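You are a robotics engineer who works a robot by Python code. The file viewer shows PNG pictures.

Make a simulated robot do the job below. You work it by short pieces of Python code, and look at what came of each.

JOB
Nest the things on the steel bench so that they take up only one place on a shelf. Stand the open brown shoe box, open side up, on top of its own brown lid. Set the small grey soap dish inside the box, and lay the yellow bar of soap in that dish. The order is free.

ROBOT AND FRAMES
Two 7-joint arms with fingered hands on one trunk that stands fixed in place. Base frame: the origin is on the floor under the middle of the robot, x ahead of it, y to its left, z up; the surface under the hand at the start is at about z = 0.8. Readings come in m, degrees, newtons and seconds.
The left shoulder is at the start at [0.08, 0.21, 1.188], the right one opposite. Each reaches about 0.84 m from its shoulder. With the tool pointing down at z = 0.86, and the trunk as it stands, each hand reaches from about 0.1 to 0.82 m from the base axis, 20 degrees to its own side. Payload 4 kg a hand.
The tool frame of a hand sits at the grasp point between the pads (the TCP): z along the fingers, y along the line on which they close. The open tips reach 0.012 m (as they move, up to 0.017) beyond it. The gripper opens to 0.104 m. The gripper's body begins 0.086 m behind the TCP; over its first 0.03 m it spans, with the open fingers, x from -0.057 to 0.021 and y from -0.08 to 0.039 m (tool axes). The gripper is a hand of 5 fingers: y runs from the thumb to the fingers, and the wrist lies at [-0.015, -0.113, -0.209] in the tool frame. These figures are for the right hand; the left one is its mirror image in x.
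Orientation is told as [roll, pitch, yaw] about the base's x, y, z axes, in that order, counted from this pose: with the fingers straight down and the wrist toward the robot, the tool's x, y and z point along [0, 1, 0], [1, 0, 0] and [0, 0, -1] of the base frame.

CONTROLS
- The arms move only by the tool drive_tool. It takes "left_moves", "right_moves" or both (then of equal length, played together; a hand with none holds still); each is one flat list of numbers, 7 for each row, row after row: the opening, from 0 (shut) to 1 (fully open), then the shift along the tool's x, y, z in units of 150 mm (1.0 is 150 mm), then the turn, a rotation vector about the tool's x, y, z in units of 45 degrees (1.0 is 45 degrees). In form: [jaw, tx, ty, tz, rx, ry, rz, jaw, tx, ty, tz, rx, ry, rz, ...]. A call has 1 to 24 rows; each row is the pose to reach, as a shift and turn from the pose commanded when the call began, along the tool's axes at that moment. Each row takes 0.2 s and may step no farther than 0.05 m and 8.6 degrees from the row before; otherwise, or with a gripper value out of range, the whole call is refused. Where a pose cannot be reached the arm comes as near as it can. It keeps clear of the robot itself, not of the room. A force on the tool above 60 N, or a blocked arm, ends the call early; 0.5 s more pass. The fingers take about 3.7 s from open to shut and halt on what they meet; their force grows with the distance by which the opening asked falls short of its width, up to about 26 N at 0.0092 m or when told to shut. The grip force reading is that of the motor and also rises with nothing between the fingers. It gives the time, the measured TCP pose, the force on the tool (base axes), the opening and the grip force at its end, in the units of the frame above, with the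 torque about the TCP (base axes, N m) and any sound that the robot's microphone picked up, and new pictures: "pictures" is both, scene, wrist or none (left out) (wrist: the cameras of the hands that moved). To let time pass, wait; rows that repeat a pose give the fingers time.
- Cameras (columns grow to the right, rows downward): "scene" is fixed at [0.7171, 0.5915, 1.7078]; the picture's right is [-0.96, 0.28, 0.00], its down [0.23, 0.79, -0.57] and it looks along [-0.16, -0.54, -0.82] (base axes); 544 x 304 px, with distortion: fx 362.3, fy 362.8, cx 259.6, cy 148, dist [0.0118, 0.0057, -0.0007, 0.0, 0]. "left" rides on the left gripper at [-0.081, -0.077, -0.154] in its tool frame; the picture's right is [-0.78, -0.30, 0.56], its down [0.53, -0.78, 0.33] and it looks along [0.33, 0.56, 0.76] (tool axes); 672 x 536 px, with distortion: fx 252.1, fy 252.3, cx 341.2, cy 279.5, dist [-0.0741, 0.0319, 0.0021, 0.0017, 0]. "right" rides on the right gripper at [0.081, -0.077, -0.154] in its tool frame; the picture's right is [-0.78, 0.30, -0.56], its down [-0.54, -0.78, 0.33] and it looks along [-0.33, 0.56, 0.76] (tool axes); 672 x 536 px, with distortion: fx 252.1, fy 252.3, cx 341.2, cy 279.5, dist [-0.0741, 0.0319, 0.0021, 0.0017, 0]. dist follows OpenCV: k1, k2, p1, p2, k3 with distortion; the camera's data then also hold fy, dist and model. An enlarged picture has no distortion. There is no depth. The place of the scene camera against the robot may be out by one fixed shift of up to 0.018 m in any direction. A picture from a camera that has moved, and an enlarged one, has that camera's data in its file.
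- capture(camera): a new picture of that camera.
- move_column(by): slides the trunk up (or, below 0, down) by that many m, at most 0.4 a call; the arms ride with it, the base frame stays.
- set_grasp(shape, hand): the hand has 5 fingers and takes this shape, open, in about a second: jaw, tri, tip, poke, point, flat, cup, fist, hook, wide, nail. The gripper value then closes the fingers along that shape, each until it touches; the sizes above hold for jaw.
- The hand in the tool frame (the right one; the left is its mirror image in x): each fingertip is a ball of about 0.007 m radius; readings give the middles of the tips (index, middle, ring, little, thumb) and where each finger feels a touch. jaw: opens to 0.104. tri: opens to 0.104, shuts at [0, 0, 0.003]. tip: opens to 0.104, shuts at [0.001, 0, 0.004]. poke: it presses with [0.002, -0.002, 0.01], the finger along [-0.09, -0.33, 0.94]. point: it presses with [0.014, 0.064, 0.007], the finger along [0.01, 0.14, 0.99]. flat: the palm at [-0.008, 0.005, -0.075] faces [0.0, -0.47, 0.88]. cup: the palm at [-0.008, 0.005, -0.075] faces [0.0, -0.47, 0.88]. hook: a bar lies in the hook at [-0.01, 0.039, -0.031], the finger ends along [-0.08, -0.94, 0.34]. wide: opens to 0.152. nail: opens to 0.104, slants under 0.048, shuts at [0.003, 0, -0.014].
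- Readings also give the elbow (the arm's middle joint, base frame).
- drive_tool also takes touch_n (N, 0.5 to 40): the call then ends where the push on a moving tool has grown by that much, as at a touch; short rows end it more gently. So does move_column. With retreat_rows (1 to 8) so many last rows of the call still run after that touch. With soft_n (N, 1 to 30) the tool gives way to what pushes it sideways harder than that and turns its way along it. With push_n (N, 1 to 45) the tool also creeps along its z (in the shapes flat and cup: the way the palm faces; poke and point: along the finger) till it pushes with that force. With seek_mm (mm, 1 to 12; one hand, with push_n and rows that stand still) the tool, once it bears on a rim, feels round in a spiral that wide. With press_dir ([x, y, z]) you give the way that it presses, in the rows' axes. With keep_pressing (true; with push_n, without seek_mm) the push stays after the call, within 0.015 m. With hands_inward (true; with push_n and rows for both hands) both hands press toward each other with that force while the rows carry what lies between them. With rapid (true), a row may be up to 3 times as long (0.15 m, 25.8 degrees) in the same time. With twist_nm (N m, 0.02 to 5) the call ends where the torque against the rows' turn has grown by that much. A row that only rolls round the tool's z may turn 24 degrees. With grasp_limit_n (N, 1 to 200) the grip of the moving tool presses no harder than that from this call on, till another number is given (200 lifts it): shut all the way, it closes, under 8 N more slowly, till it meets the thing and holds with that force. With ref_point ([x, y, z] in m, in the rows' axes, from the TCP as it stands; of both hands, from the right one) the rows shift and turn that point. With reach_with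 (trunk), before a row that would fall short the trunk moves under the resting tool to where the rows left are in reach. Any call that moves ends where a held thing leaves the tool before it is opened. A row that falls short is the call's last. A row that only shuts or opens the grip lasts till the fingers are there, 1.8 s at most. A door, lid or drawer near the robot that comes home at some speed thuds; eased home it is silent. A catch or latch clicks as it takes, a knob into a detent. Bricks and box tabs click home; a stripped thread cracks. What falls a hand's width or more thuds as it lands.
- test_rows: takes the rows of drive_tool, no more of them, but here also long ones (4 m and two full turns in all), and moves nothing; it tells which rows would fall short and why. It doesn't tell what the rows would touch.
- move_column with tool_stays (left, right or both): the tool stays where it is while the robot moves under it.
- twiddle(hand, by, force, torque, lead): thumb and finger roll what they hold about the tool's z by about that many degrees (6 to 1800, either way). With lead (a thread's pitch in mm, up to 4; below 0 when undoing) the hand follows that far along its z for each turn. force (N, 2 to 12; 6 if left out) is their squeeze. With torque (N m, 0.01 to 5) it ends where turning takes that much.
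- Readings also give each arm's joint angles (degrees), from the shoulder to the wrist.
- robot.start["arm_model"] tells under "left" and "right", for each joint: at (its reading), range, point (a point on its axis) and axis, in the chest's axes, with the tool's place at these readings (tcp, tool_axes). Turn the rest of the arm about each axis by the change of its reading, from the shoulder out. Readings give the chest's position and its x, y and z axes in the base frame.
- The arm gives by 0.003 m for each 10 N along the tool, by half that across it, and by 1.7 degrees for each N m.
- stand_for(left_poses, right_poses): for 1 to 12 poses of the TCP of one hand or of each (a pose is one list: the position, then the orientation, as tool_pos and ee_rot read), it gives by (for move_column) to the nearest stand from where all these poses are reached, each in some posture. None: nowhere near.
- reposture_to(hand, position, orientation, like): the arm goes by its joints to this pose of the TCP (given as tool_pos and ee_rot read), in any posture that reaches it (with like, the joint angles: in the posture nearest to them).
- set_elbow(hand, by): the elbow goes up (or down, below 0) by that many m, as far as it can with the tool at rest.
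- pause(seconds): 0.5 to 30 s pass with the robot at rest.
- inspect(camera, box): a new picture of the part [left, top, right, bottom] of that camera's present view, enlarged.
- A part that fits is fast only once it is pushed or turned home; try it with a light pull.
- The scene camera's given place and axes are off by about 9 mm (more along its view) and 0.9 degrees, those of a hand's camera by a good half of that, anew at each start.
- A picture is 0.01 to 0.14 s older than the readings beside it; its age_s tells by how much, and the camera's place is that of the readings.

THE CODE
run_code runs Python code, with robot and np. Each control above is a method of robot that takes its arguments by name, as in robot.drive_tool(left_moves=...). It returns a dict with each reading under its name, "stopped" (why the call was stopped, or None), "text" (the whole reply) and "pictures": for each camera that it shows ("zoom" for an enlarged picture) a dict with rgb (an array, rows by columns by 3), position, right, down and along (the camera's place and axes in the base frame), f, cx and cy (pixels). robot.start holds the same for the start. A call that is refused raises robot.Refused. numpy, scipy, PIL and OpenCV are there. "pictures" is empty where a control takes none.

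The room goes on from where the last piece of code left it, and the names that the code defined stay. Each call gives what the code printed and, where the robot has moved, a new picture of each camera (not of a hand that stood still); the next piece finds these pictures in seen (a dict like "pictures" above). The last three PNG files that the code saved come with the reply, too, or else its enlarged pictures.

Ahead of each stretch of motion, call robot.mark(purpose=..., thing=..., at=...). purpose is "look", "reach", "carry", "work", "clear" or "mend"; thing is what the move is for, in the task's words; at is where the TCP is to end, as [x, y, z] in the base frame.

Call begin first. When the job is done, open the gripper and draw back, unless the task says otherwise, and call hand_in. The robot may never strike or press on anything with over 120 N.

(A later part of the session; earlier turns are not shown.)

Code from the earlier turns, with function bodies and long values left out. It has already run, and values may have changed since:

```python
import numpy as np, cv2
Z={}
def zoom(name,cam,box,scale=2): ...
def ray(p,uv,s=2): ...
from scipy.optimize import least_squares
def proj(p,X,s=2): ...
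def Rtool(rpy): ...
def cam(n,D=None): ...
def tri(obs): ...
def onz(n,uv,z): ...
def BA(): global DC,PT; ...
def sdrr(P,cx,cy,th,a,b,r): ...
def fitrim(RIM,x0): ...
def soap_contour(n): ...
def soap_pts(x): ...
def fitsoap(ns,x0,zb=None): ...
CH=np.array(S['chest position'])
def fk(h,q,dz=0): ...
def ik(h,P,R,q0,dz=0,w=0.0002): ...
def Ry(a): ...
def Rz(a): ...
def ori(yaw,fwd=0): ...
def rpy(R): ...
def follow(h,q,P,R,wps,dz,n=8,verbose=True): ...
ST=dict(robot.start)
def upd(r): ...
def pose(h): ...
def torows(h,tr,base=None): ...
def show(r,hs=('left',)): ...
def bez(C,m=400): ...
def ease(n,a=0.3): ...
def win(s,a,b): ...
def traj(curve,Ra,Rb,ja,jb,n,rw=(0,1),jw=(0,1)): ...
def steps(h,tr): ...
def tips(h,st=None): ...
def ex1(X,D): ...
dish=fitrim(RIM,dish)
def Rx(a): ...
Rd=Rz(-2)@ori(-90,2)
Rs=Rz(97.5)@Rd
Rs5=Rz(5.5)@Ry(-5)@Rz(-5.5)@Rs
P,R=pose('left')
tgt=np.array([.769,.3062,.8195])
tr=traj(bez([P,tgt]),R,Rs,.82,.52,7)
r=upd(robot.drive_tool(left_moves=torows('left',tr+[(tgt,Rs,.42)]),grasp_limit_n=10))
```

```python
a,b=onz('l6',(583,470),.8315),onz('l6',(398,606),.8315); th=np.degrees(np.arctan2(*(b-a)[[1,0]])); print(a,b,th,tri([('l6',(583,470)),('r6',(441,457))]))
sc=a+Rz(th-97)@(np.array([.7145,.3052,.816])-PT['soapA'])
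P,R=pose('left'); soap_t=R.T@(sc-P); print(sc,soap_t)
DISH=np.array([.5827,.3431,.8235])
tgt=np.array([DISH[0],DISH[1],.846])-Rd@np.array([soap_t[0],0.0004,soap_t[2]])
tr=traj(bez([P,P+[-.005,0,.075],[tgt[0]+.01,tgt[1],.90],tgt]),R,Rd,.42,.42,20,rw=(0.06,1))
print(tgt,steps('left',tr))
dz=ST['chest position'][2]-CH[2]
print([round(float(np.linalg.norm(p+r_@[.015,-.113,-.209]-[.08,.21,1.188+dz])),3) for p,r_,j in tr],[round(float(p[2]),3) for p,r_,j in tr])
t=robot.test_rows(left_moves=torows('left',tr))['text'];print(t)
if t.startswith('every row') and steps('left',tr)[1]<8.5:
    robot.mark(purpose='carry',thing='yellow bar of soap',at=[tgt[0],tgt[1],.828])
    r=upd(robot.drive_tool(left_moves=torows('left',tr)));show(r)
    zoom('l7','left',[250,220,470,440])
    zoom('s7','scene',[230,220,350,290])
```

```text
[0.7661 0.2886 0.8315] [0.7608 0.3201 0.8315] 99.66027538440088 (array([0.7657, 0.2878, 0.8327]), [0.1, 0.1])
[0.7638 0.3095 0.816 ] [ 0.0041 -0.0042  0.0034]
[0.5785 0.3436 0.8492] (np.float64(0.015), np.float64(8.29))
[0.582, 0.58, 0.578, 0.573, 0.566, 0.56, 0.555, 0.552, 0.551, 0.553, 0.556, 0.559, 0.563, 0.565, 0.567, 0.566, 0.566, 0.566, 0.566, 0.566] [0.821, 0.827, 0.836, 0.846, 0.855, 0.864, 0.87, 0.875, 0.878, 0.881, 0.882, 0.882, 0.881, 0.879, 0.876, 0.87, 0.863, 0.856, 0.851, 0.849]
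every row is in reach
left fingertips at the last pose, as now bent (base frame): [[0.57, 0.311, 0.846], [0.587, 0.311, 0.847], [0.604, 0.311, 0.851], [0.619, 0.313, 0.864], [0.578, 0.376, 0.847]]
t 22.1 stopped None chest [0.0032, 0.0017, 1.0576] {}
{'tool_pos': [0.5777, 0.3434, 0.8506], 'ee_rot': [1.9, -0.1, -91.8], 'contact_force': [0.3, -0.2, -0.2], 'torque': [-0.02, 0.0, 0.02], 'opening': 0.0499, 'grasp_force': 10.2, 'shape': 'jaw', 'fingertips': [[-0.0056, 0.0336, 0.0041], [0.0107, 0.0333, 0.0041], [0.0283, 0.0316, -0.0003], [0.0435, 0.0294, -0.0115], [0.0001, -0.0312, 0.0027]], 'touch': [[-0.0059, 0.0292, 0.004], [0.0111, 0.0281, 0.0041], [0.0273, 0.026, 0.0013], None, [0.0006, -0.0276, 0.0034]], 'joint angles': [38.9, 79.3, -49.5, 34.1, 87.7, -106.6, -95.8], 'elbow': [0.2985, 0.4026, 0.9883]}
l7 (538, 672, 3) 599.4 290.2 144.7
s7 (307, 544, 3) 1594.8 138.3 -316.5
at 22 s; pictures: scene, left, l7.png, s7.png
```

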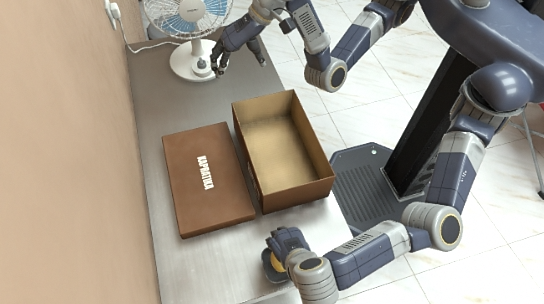

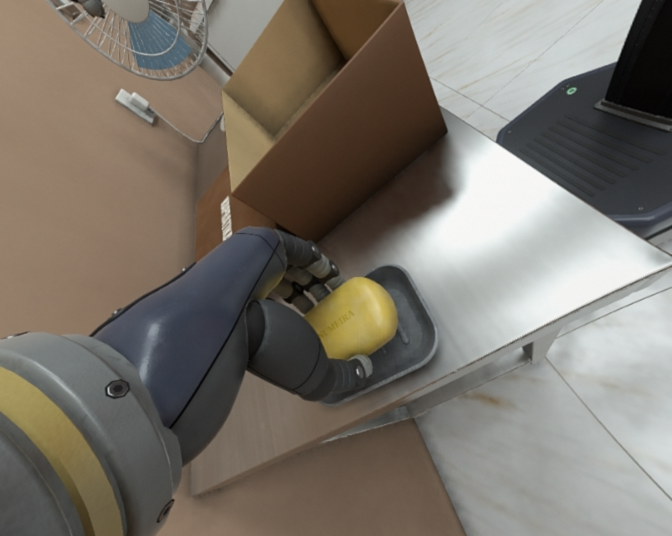

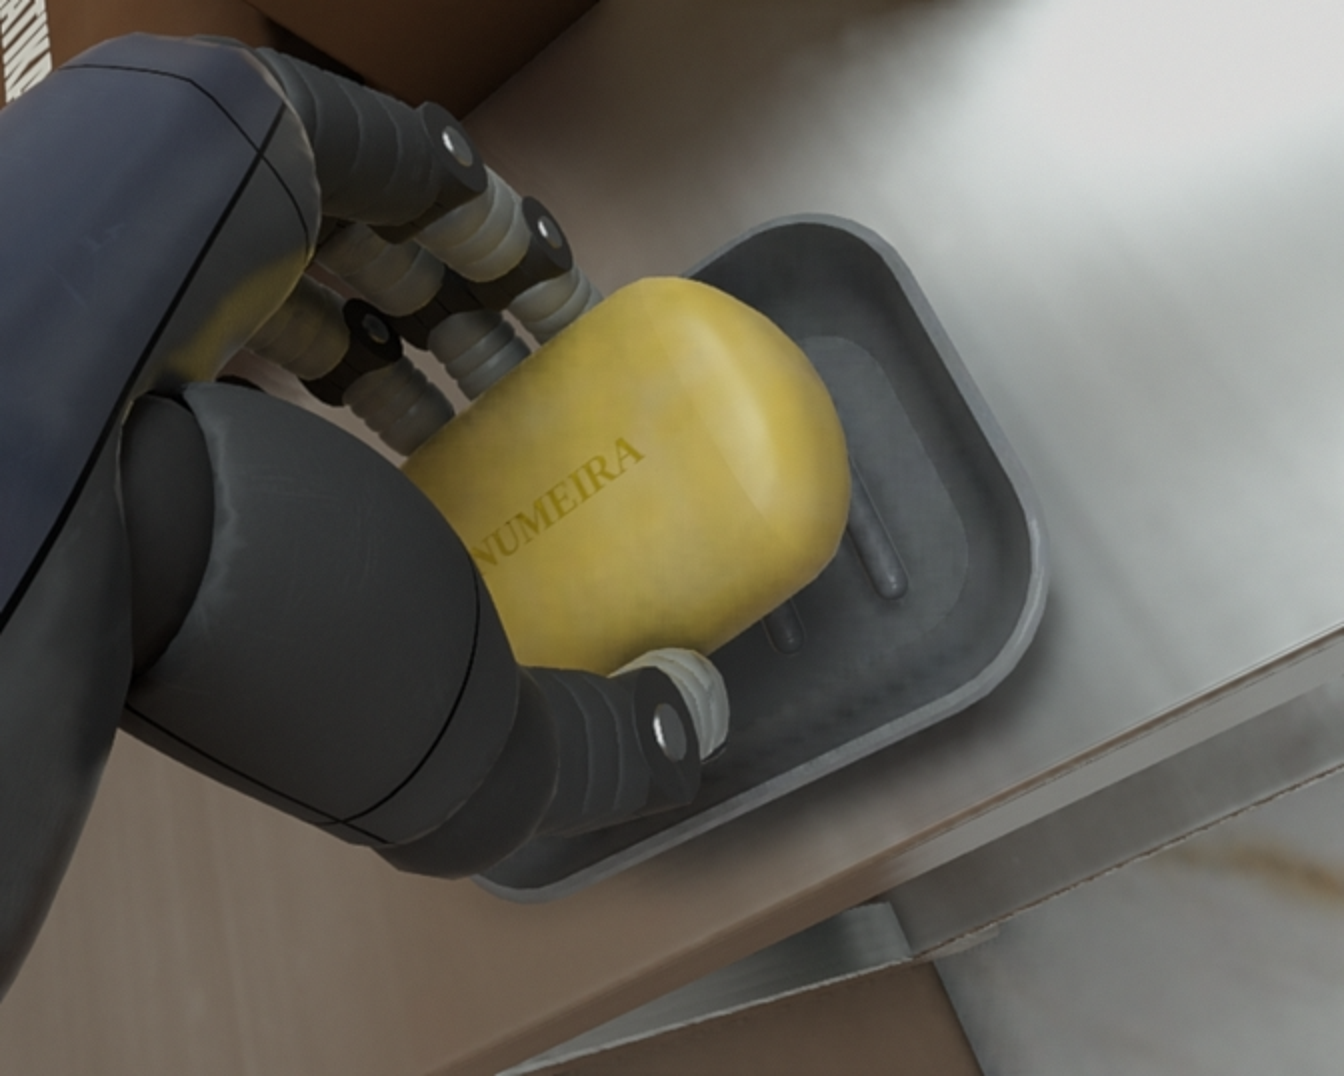

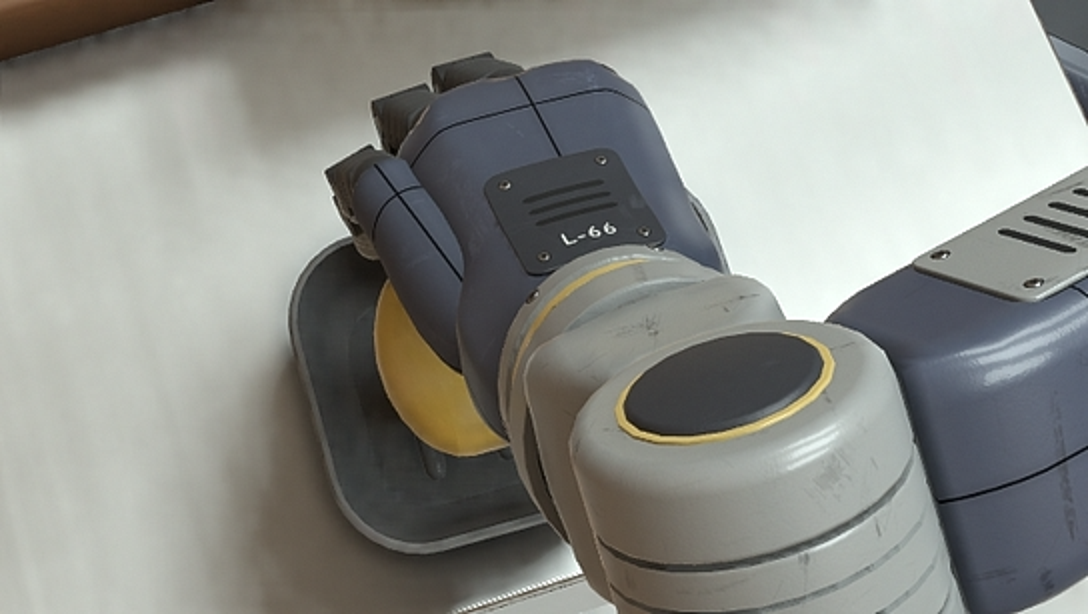

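```python
RIM7=[(685,274),(760,225),(810,212),(875,230),(930,305),(1000,430),(1047,530),(1045,610),(990,690),(850,760),(700,835),(545,900)]
print(onz('l7',(892,584),.8073),PT['rib4b'])
for z in (.8235,.825,.827):
    Q=np.array([onz('l7',uv,z) for uv in RIM7])
    s=least_squares(lambda x:sdrr(Q,x[0],x[1],x[2],dish[3],x[3],dish[5]),[.58,.34,0,.044],x_scale=.01);print(z,s.x,np.degrees(s.x[2]),np.abs(s.fun).max())
zoom('l7_box','left',[200,0,480,260])
for k in ['A','B','Db','Ab']: print(k,proj(cam('l7_box'),PT[k]))
```

```text
[0.5526 0.3663 0.8073] [0.552  0.3641 0.8071]
0.8235 [ 0.5828  0.3456 -0.0369  0.0445] -2.1117501406266426 0.00042170428501432655
0.825 [ 0.5826  0.3462 -0.0391  0.0441] -2.23845157572828 0.0004603568236082531
0.827 [ 0.5822  0.347  -0.0416  0.0437] -2.3824191108976924 0.000493007670535256
l7_box (538, 672, 3) 494.4 340.1 575.8
A [238.1965 792.6617]
B [186.9004 369.9081]
Db [1108.5115  548.0653]
Ab [ 576.6467 1010.903 ]
at 22 s; pictures: l7_box.png
```

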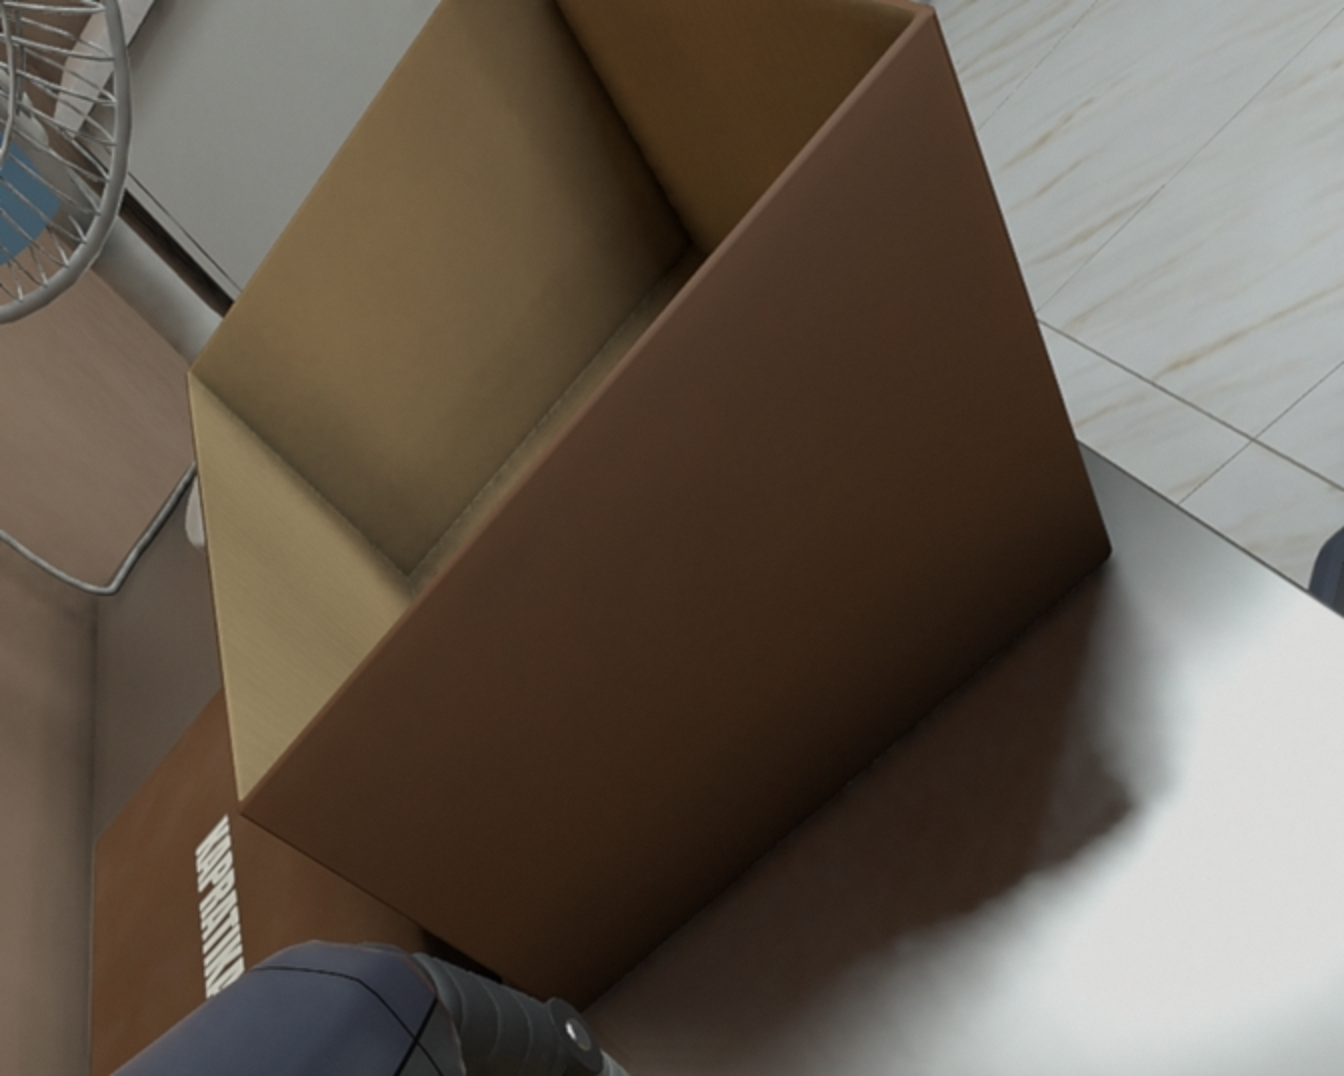

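```python
P,R=pose('left')
tgt=np.array([.578,.346,.8255])
tr=traj(bez([P,[tgt[0],tgt[1],.842],tgt]),R,Rd,.42,.42,7)
robot.mark(purpose='carry',thing='yellow bar of soap',at=tgt.tolist())
r=upd(robot.drive_tool(left_moves=torows('left',tr),touch_n=2.5));show(r)
zoom('l8','left',[250,220,470,440])
zoom('s8','scene',[230,220,350,290])
```

```text
t 24.1 stopped stopped in row 7 (left hand): the force on the tool changed by as much as was asked; the commanded pose now lies on the row's line, as far along as the tool got chest [0.0032, 0.0017, 1.0576] {}
{'tool_pos': [0.5781, 0.3479, 0.8305], 'ee_rot': [1.9, -0.1, -92.0], 'contact_force': [0.1, 0.4, -0.6], 'torque': [0.01, 0.0, -0.01], 'opening': 0.0495, 'grasp_force': 10.1, 'shape': 'jaw', 'fingertips': [[-0.0056, 0.0336, 0.0041], [0.0107, 0.0333, 0.0041], [0.0264, 0.0315, 0.0004], [0.0435, 0.0294, -0.0115], [0.0001, -0.0312, 0.0027]], 'touch': [[-0.0063, 0.029, 0.0042], [0.0116, 0.0281, 0.004], [0.0256, 0.027, 0.001], None, [-0.0005, -0.0266, 0.003]], 'joint angles': [38.4, 77.8, -49.6, 32.4, 86.4, -105.5, -98.6], 'elbow': [0.2974, 0.4048, 0.9802]}
l8 (538, 672, 3) 599.4 290.2 144.7
s8 (307, 544, 3) 1594.8 138.3 -316.5
at 24 s; pictures: scene, left, l8.png, s8.png
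```

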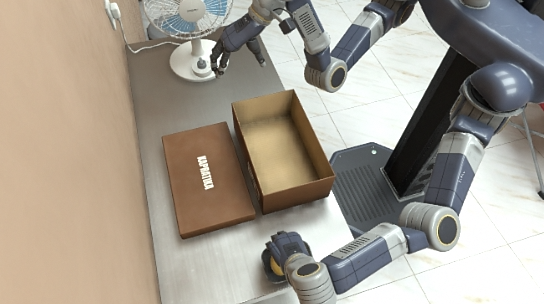

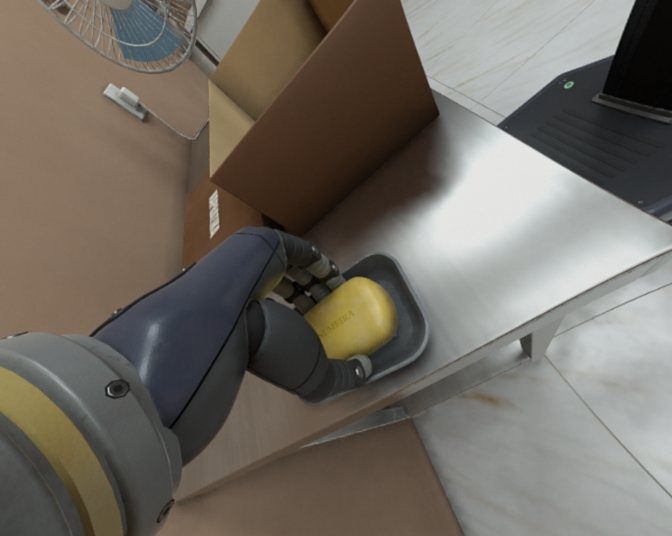

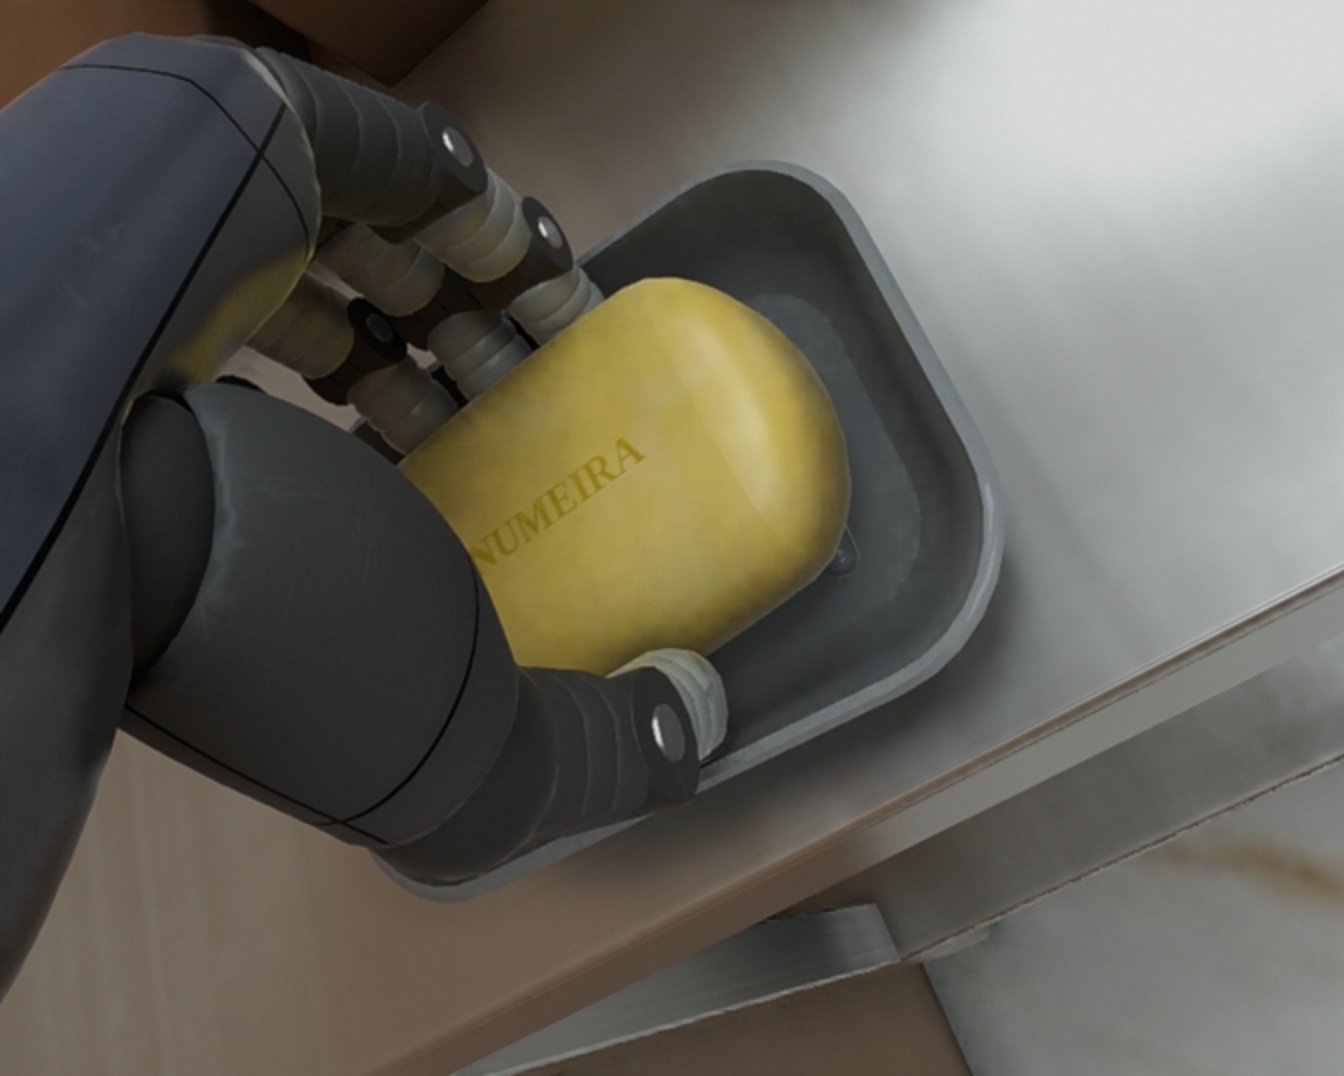

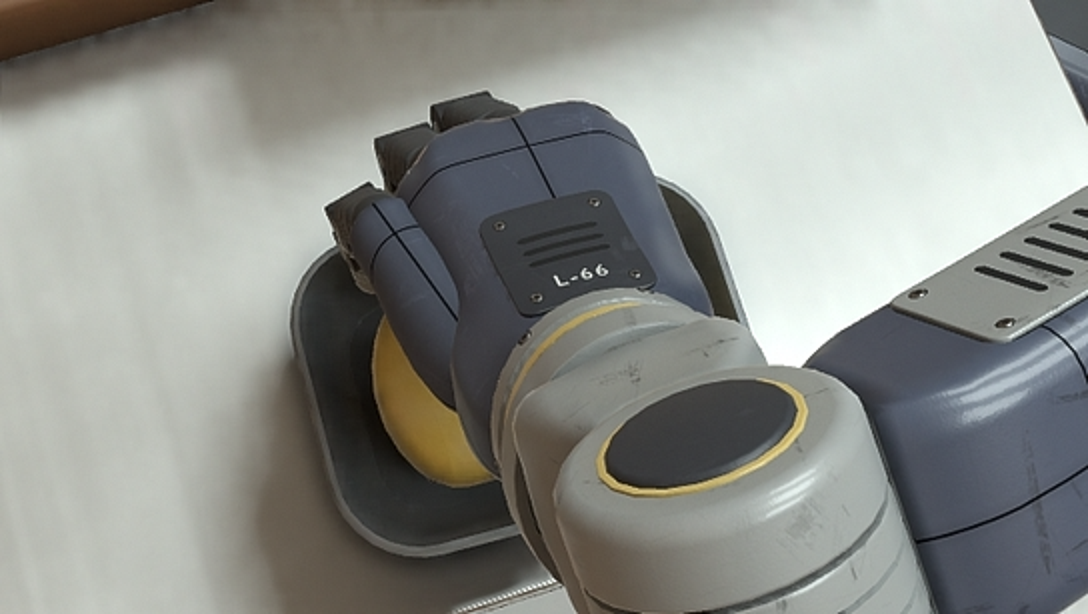

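```python
P,R=pose('left')
zs=[.8293,.8293,.832,.837,.8405,.842,.8425,.8425,.842,.841,.840]
js=[.52,.55,.56,.59,.65,.72,.79,.86,.93,1,1]
tr=[(np.array([.578,P[1]+(.346-P[1])*i/10,z]),Rd,j) for i,(z,j) in enumerate(zip(zs,js))]
robot.mark(purpose='clear',thing='yellow bar of soap',at=[.578,.346,.84])
r=upd(robot.drive_tool(left_moves=torows('left',tr)));show(r)
zoom('l9','left',[250,220,470,440])
zoom('s9','scene',[230,220,350,290])
```

```text
t 27.7 stopped None chest [0.0031, 0.0017, 1.0576] {}
{'tool_pos': [0.5768, 0.3452, 0.8387], 'ee_rot': [1.9, 0.3, -92.1], 'contact_force': [0.1, -0.5, -0.3], 'torque': [-0.02, 0.04, 0.01], 'opening': 0.0958, 'grasp_force': 0.1, 'shape': 'jaw', 'fingertips': [[-0.006, 0.0584, 0.0029], [0.011, 0.0589, 0.0041], [0.0268, 0.0587, -0.0004], [0.0433, 0.0574, -0.0194], [0.0004, -0.0584, 0.0019]], 'joint angles': [38.6, 78.2, -49.2, 33.8, 86.2, -106.1, -97.1], 'elbow': [0.2999, 0.4045, 0.9829]}
l9 (538, 672, 3) 599.4 290.2 144.7
s9 (307, 544, 3) 1594.8 138.3 -316.5
at 28 s; pictures: scene, left, l9.png, s9.png
```

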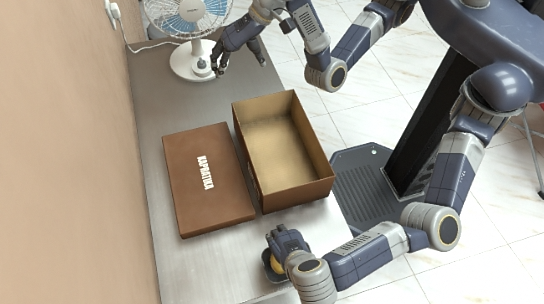

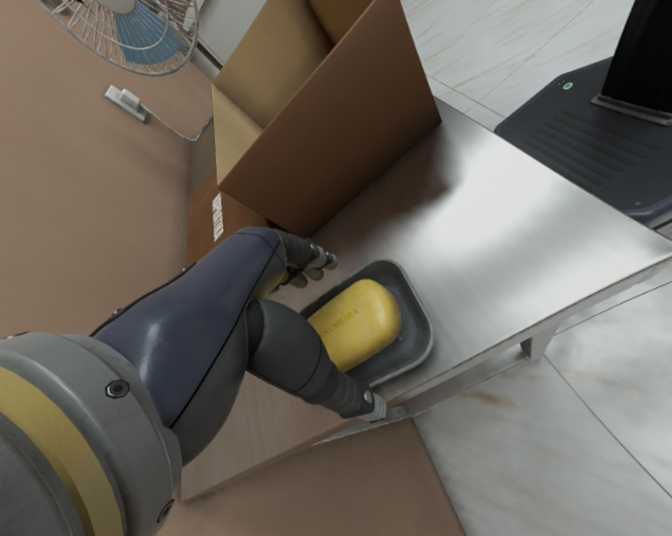

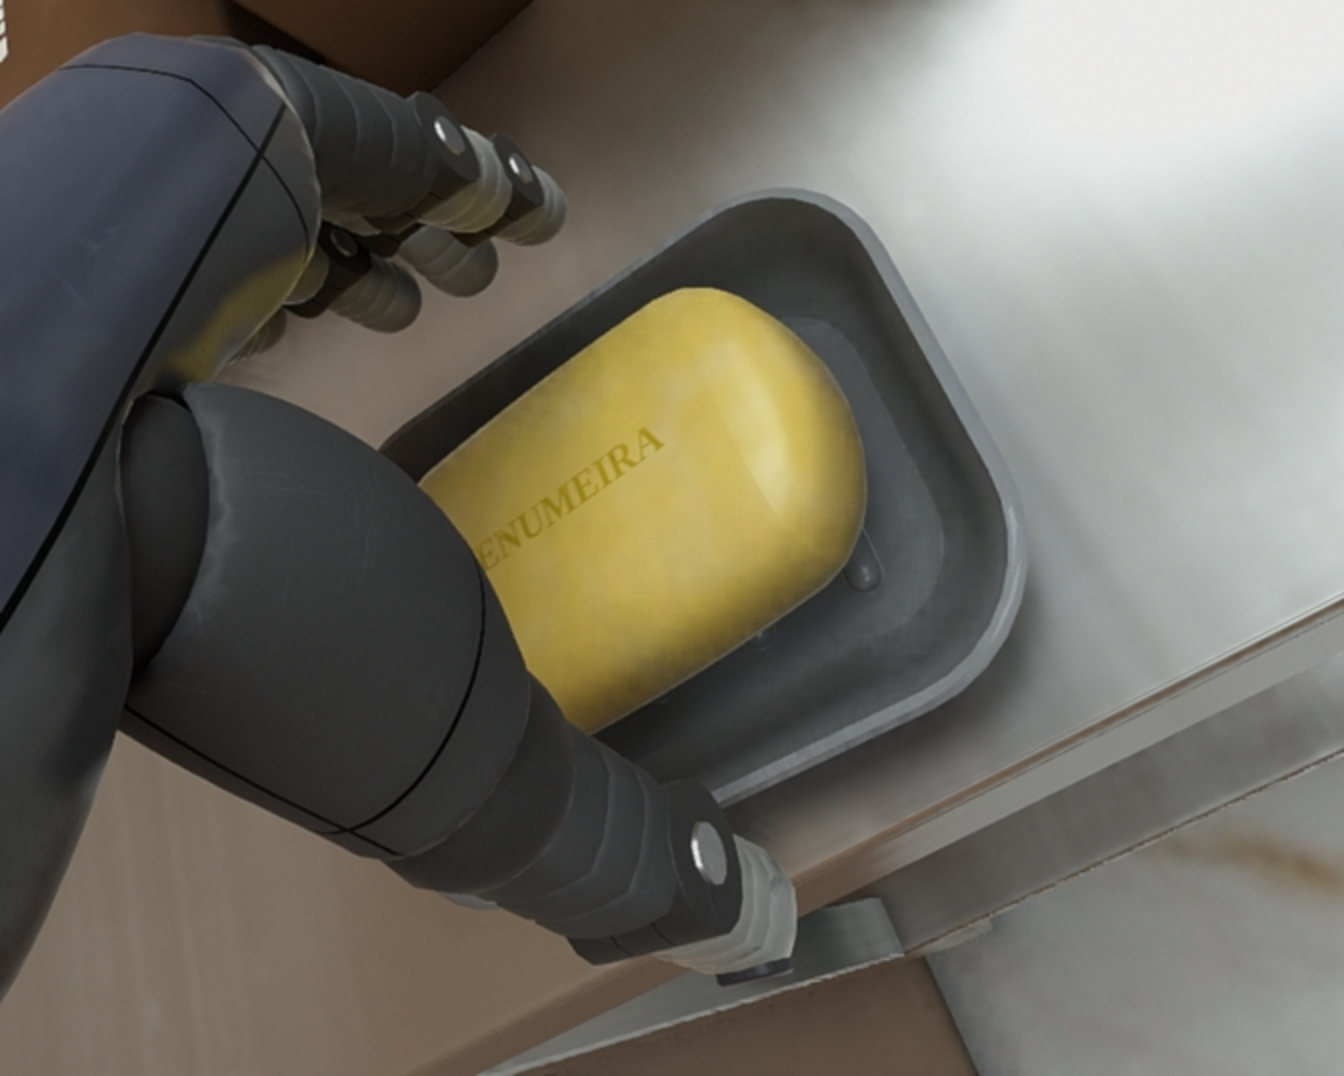

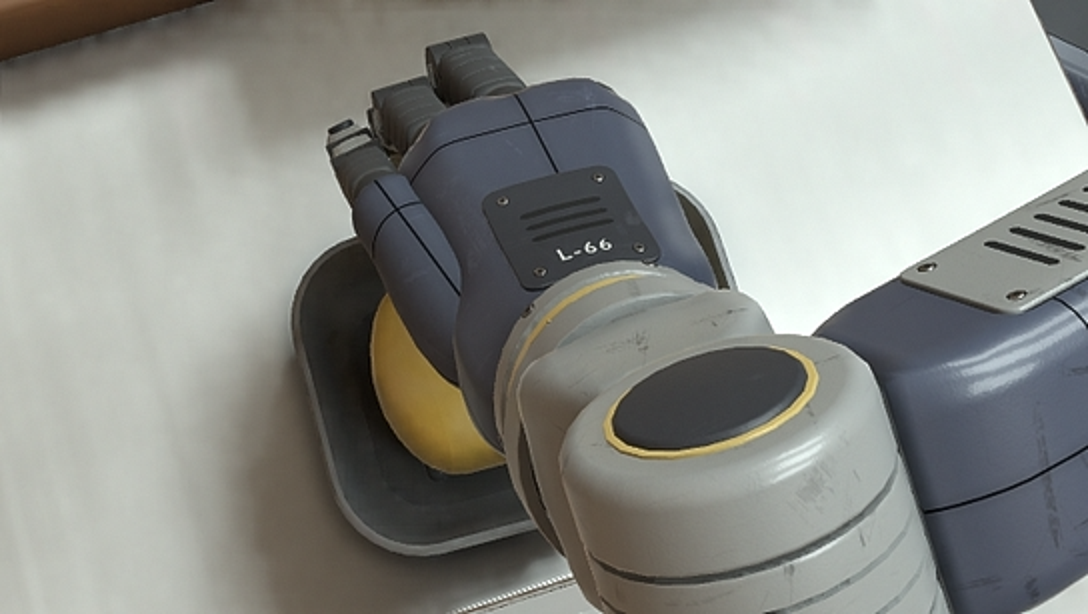

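```python
RIM9=[(385,443),(500,360),(650,255),(735,200),(785,187),(850,207),(910,290),(985,425),(1025,520),(1020,610),(960,695),(850,750),(730,803)]
Q=np.array([onz('l9',uv,.8235) for uv in RIM9])
s=least_squares(lambda x:sdrr(Q,x[0],x[1],x[2],dish[3],x[3],dish[5]),[.58,.34,0,.044],x_scale=.01);print(s.x,np.degrees(s.x[2]),np.abs(s.fun).max())
P,R=pose('left')
tgt=np.array([s.x[0]-.004,s.x[1],.8185])
assert np.linalg.norm(tgt[:2]-P[:2])<.005
tr=traj(bez([P,tgt]),R,Rd,1,1,5)
robot.mark(purpose='reach',thing='small grey soap dish',at=tgt.tolist())
r=upd(robot.drive_tool(left_moves=torows('left',tr),touch_n=4));show(r)
if r['stopped'] is None:
    r=upd(robot.drive_tool(left_moves=[.72,0,0,0,0,0,0],grasp_limit_n=13));show(r)
zoom('l10','left',[250,220,470,440])
zoom('s10','scene',[230,220,350,290])
```

```text
[ 0.5828  0.3476 -0.0495  0.0444] -2.8345132434708917 0.00038008770314770096
t 30.1 stopped None chest [0.0032, 0.0016, 1.0576] {}
{'tool_pos': [0.5792, 0.3474, 0.8181], 'ee_rot': [2.2, -0.1, -92.1], 'contact_force': [-0.3, 0.3, -0.4], 'torque': [-0.01, 0.0, 0.02], 'opening': 0.0958, 'grasp_force': 0.1, 'shape': 'jaw', 'fingertips': [[-0.006, 0.0584, 0.0029], [0.011, 0.0589, 0.0041], [0.0268, 0.0587, -0.0004], [0.0433, 0.0574, -0.0194], [0.0004, -0.0584, 0.0019]], 'joint angles': [38.4, 76.6, -49.3, 32.2, 85.3, -104.5, -99.7], 'elbow': [0.2958, 0.3993, 0.9768]}
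t 31.3 stopped None chest [0.0032, 0.0017, 1.0576] {}
{'tool_pos': [0.5792, 0.3478, 0.818], 'ee_rot': [2.2, 0.0, -92.1], 'contact_force': [-0.1, 0.2, -0.3], 'mean force': [0.04, 0.39, -0.05], 'torque': [0.08, -0.04, 0.03], 'opening': 0.0842, 'grasp_force': 12.8, 'shape': 'jaw', 'fingertips': [[-0.0054, 0.0504, 0.0043], [0.0116, 0.0501, 0.0047], [0.0285, 0.0511, -0.0001], [0.042, 0.0463, -0.0142], [0.0006, -0.0481, 0.0032]], 'touch': [[-0.0055, 0.0466, -0.006], [0.0109, 0.0436, 0.0016], [0.0276, 0.0471, -0.0026], None, [-0.0008, -0.0433, -0.0056]], 'joint angles': [38.4, 76.6, -49.3, 32.3, 85.3, -104.4, -99.6], 'elbow': [0.2958, 0.3993, 0.9768]}
l10 (538, 672, 3) 599.4 290.2 144.7
s10 (307, 544, 3) 1594.8 138.3 -316.5
at 31 s; pictures: scene, left, l10.png, s10.png
```

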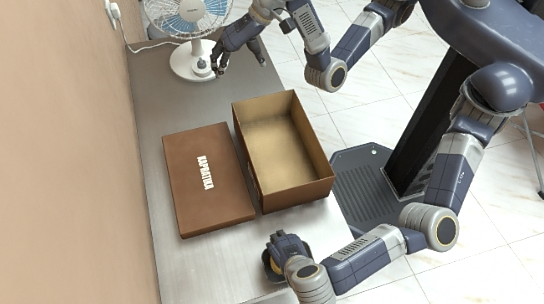

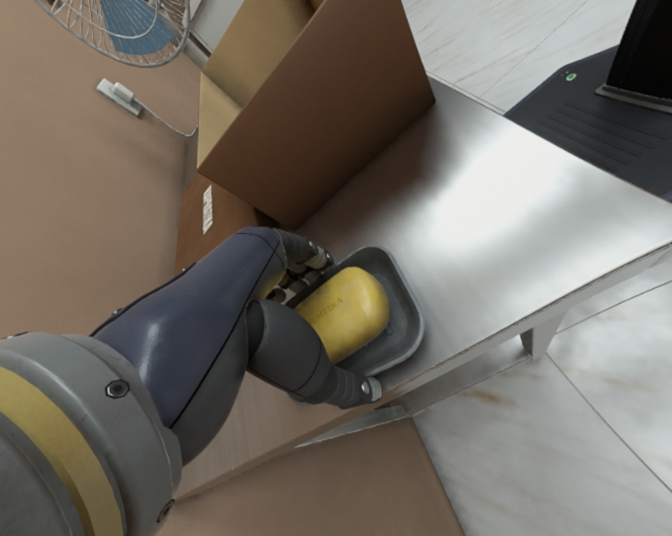

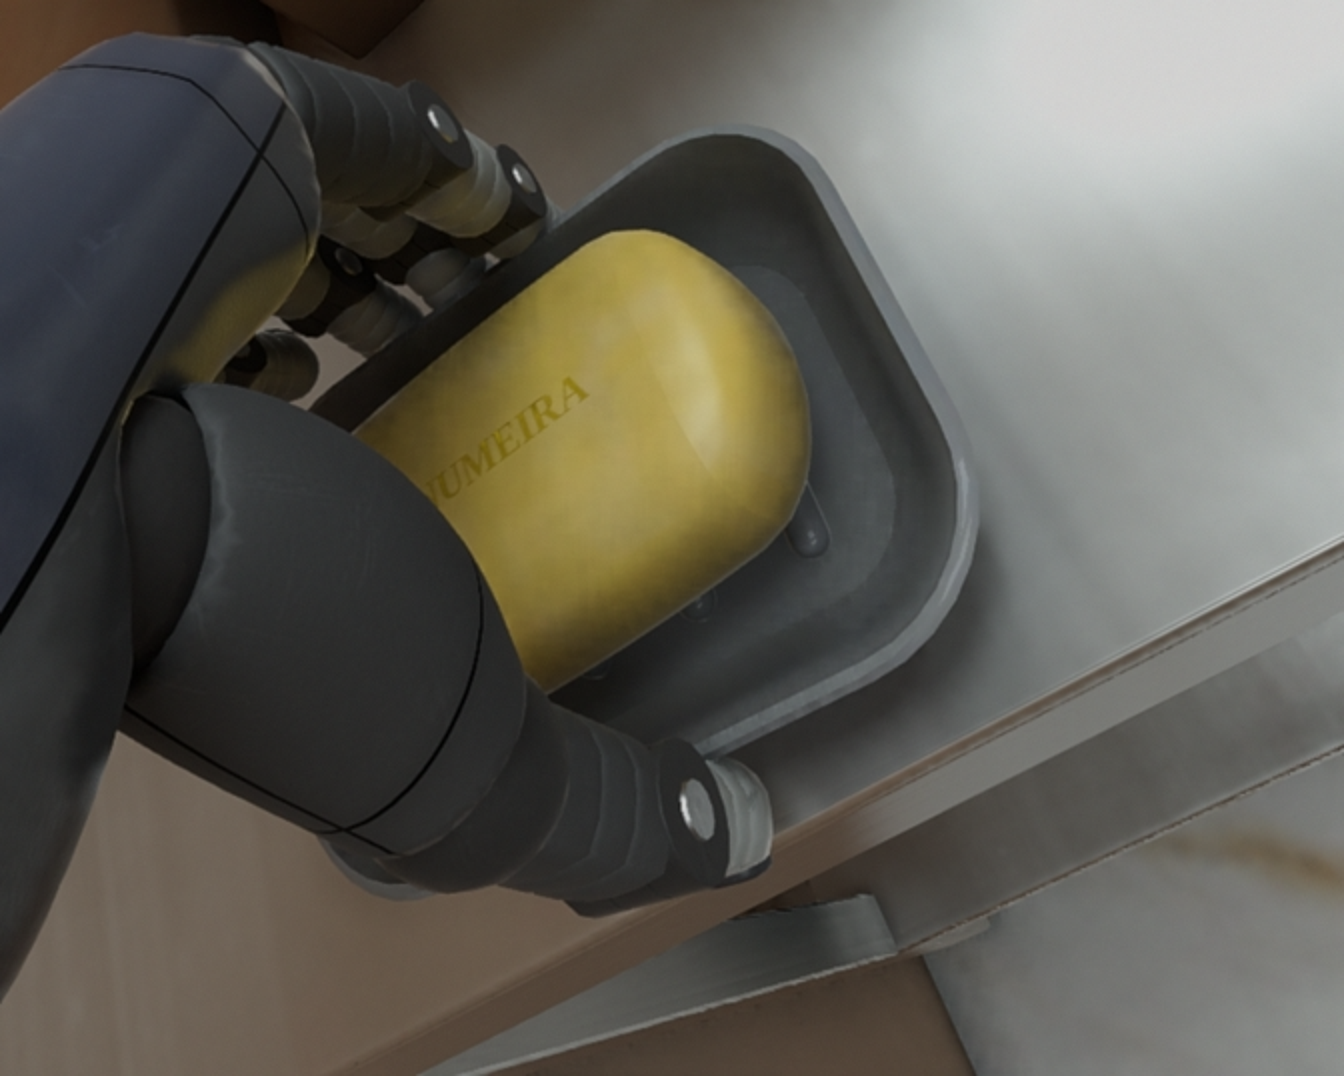

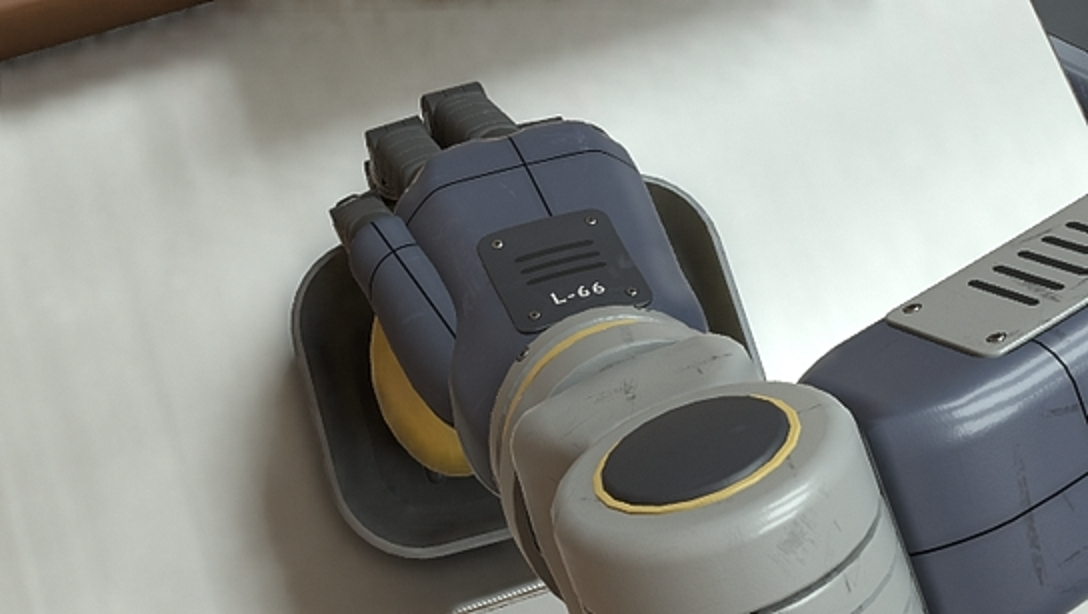

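```python
robot.mark(purpose='carry',thing='small grey soap dish',at=[.504,.05,.821])
r=upd(robot.move_column(by=0.14));show(r,('left','right'))
zoom('l11','left',[250,220,470,440])
print(np.abs(Z['l11']['rgb'].astype(int)-Z['l10']['rgb'])[150:300,230:400].mean())
```

```text
t 33.5 stopped None chest [0.0061, 0.0014, 1.1963] {}
{'tool_pos': [0.5788, 0.347, 0.9564], 'ee_rot': [2.2, -0.1, -92.1], 'contact_force': [-0.4, 0.0, -3.7], 'torque': [0.0, 0.03, 0.0], 'opening': 0.0822, 'grasp_force': 13.2, 'shape': 'jaw', 'fingertips': [[-0.0054, 0.0504, 0.0043], [0.0116, 0.0501, 0.0047], [0.0288, 0.0508, 0.0018], [0.0423, 0.0469, -0.0149], [0.0013, -0.0481, 0.0034]], 'touch': [[-0.0067, 0.0458, -0.006], [0.0103, 0.0439, 0.0021], [0.0278, 0.0472, -0.0033], None, [0.0001, -0.0442, -0.0054]], 'joint angles': [38.5, 76.5, -49.7, 32.4, 85.7, -104.3, -99.5], 'elbow': [0.2955, 0.4011, 1.1149]}
{'tool_pos': [0.5758, -0.0866, 1.196], 'ee_rot': [-0.1, 0.2, 0.0], 'contact_force': [1.8, 0.5, -0.5], 'torque': [0.01, 0.0, 0.0], 'opening': 0.1039, 'grasp_force': 0.1, 'shape': 'jaw', 'fingertips': [[0.006, 0.0582, 0.0033], [-0.0111, 0.0595, 0.0037], [-0.0284, 0.059, 0.0002], [-0.043, 0.0569, -0.0193], [-0.0003, -0.0596, 0.0022]], 'joint angles': [-27.7, 81.7, 17.0, 76.6, -32.0, -115.7, -5.3], 'elbow': [0.3375, -0.0685, 1.1344]}
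l11 (538, 672, 3) 599.4 290.2 144.7
37.69701960784314
at 34 s; pictures: scene, right, left, l11.png
```

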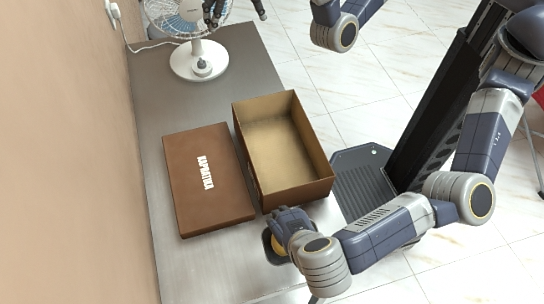

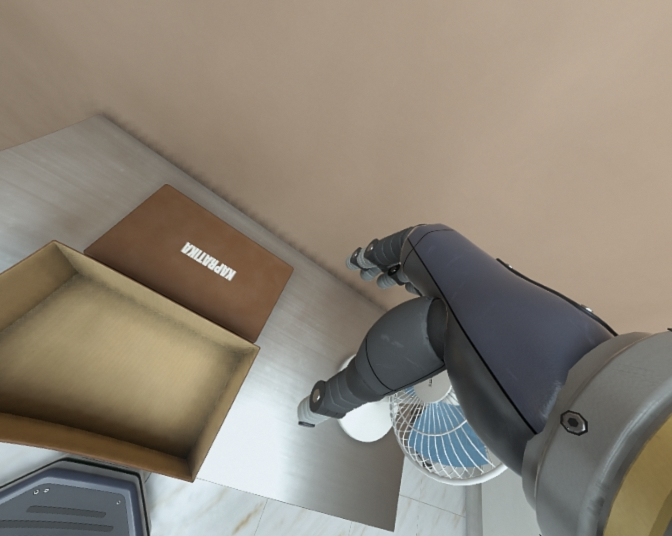

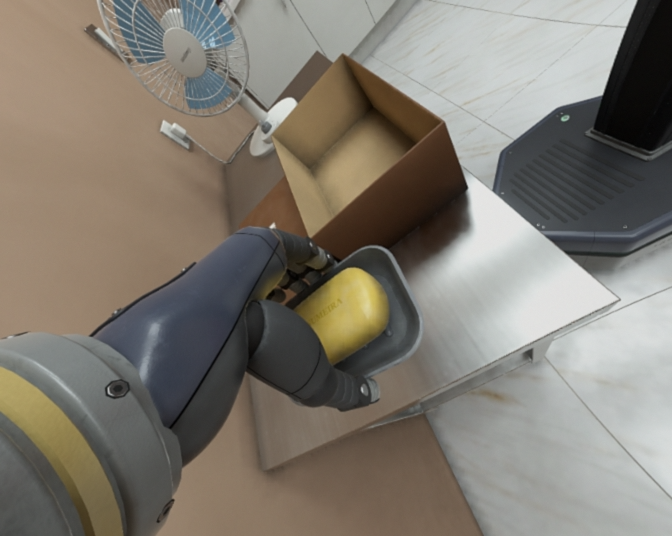

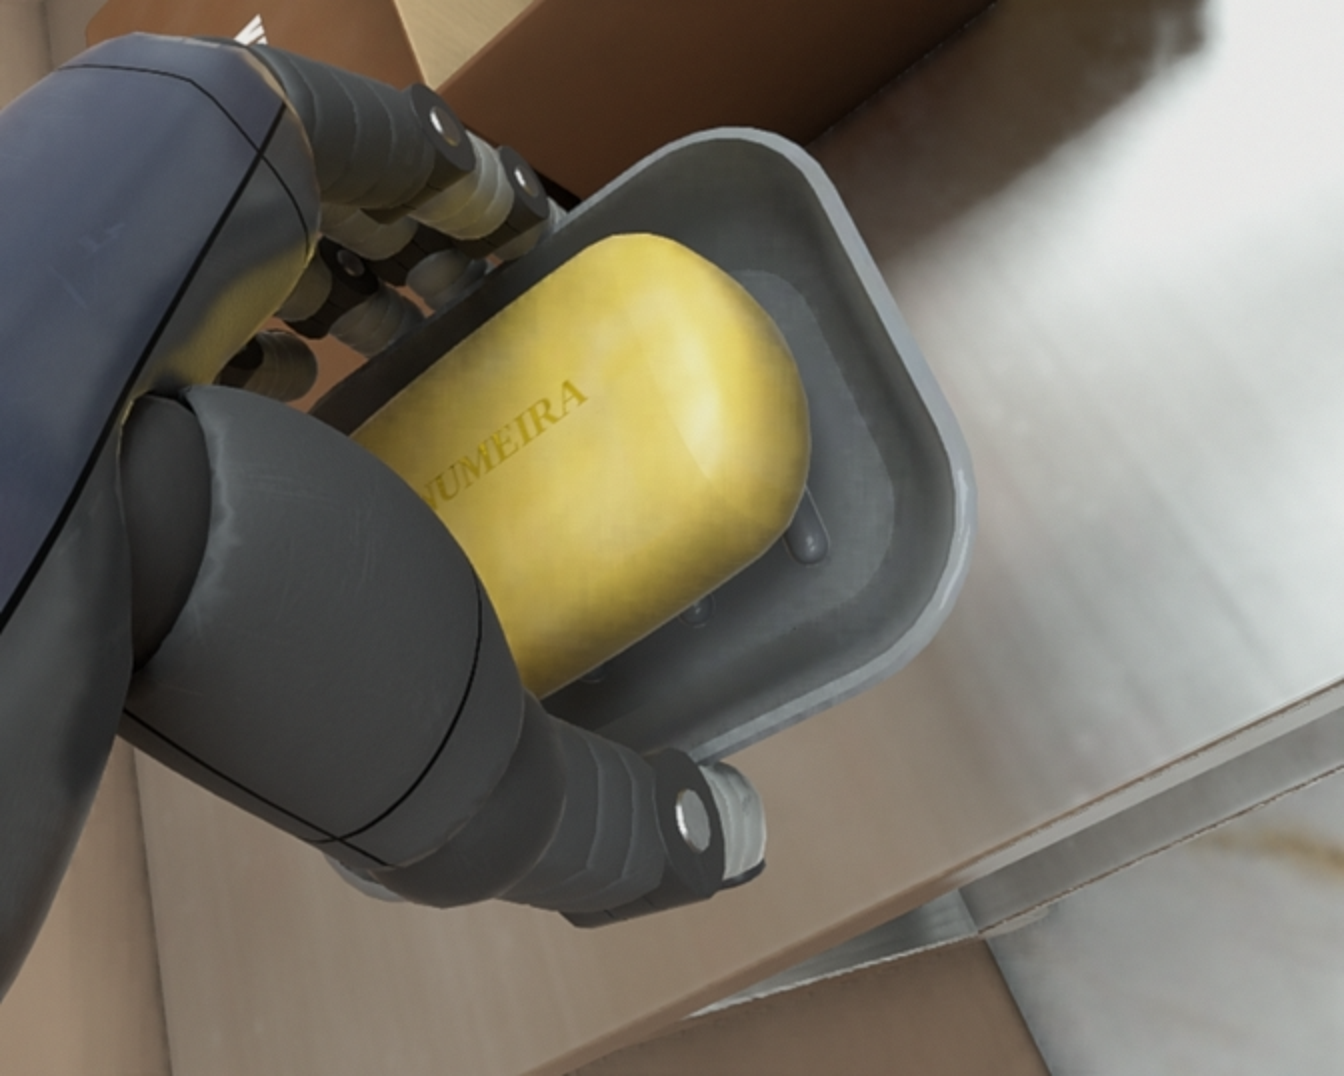

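```python
zoom('l11_fan','left',[70,0,480,260])
P,R=pose('left')
Rb=ori(-90,2.2)
tgt=np.array([.504,.0505,.836])
c=np.vstack([bez([P,[.54,.29,.96],[.506,.22,.96],[.504,.125,.957]]),bez([[.504,.125,.957],[.504,.0505,.955],[.504,.0505,.92],tgt])[1:]])
tr=traj(c,R,Rb,.72,.72,20,rw=(0,.6))
print(steps('left',tr))
t=robot.test_rows(left_moves=torows('left',tr))['text'];print(t)
assert t.startswith('every row')
robot.mark(purpose='carry',thing='small grey soap dish',at=[.504,.0505,.821])
r=upd(robot.drive_tool(left_moves=torows('left',tr)));show(r)
if r['stopped'] is None and r['left_opening']>.079:
    P,R=pose('left')
    tr=traj(bez([P,[.504,.0505,.818]]),R,Rb,.72,.72,7)
    r=upd(robot.drive_tool(left_moves=torows('left',tr),touch_n=3));show(r)
zoom('l12','left',[250,220,470,440])
zoom('r12','right',[0,200,300,500])
```

```text
l11_fan (538, 672, 3) 395.1 446.5 461.3
(np.float64(0.026), np.float64(0.28))
every row is in reach
left fingertips at the last pose, as now bent (base frame): [[0.498, 0.001, 0.833], [0.515, 0.001, 0.834], [0.532, 0.0, 0.838], [0.546, 0.004, 0.854], [0.505, 0.099, 0.835]]
t 37.9 stopped None chest [0.0038, 0.0013, 1.1971] {}
{'tool_pos': [0.5039, 0.0508, 0.8387], 'ee_rot': [2.1, 0.0, -90.0], 'contact_force': [-0.4, 0.0, -3.0], 'torque': [0.04, 0.03, -0.02], 'opening': 0.0823, 'grasp_force': 13.0, 'shape': 'jaw', 'fingertips': [[-0.0054, 0.0504, 0.0043], [0.0116, 0.0501, 0.0047], [0.0265, 0.0516, -0.0007], [0.0423, 0.0469, -0.0149], [-0.0002, -0.0483, 0.0033]], 'touch': [[-0.0064, 0.0463, -0.0067], [0.0115, 0.0446, 0.0023], [0.0282, 0.0467, -0.0026], None, [-0.0005, -0.0438, -0.0063]], 'joint angles': [27.9, 47.9, -61.8, 74.0, 72.2, -77.7, -60.6], 'elbow': [0.2612, 0.3271, 0.9894]}
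t 39.8 stopped stopped in row 7 (left hand): the force on the tool changed by as much as was asked; the commanded pose now lies on the row's line, as far along as the tool got chest [0.0036, 0.0012, 1.1972] {}
{'tool_pos': [0.5042, 0.0503, 0.8223], 'ee_rot': [2.1, -0.1, -90.0], 'contact_force': [0.3, 0.1, -0.9], 'torque': [-0.06, 0.0, -0.01], 'opening': 0.0823, 'grasp_force': 13.1, 'shape': 'jaw', 'fingertips': [[-0.0054, 0.0504, 0.0043], [0.0116, 0.0501, 0.0047], [0.0279, 0.0512, 0.0009], [0.0423, 0.0469, -0.0149], [-0.0002, -0.0483, 0.0033]], 'touch': [[-0.007, 0.0462, -0.0056], [0.0113, 0.0447, 0.0022], [0.0277, 0.0453, -0.0029], None, [-0.0001, -0.0441, -0.0058]], 'joint angles': [27.8, 46.4, -62.0, 72.4, 71.4, -76.3, -62.6], 'elbow': [0.2567, 0.3227, 0.9862]}
l12 (538, 672, 3) 599.4 290.2 144.7
r12 (538, 672, 3) 434.8 634.5 143.4
at 40 s; pictures: scene, left, l11_fan.png, l12.png, r12.png
```

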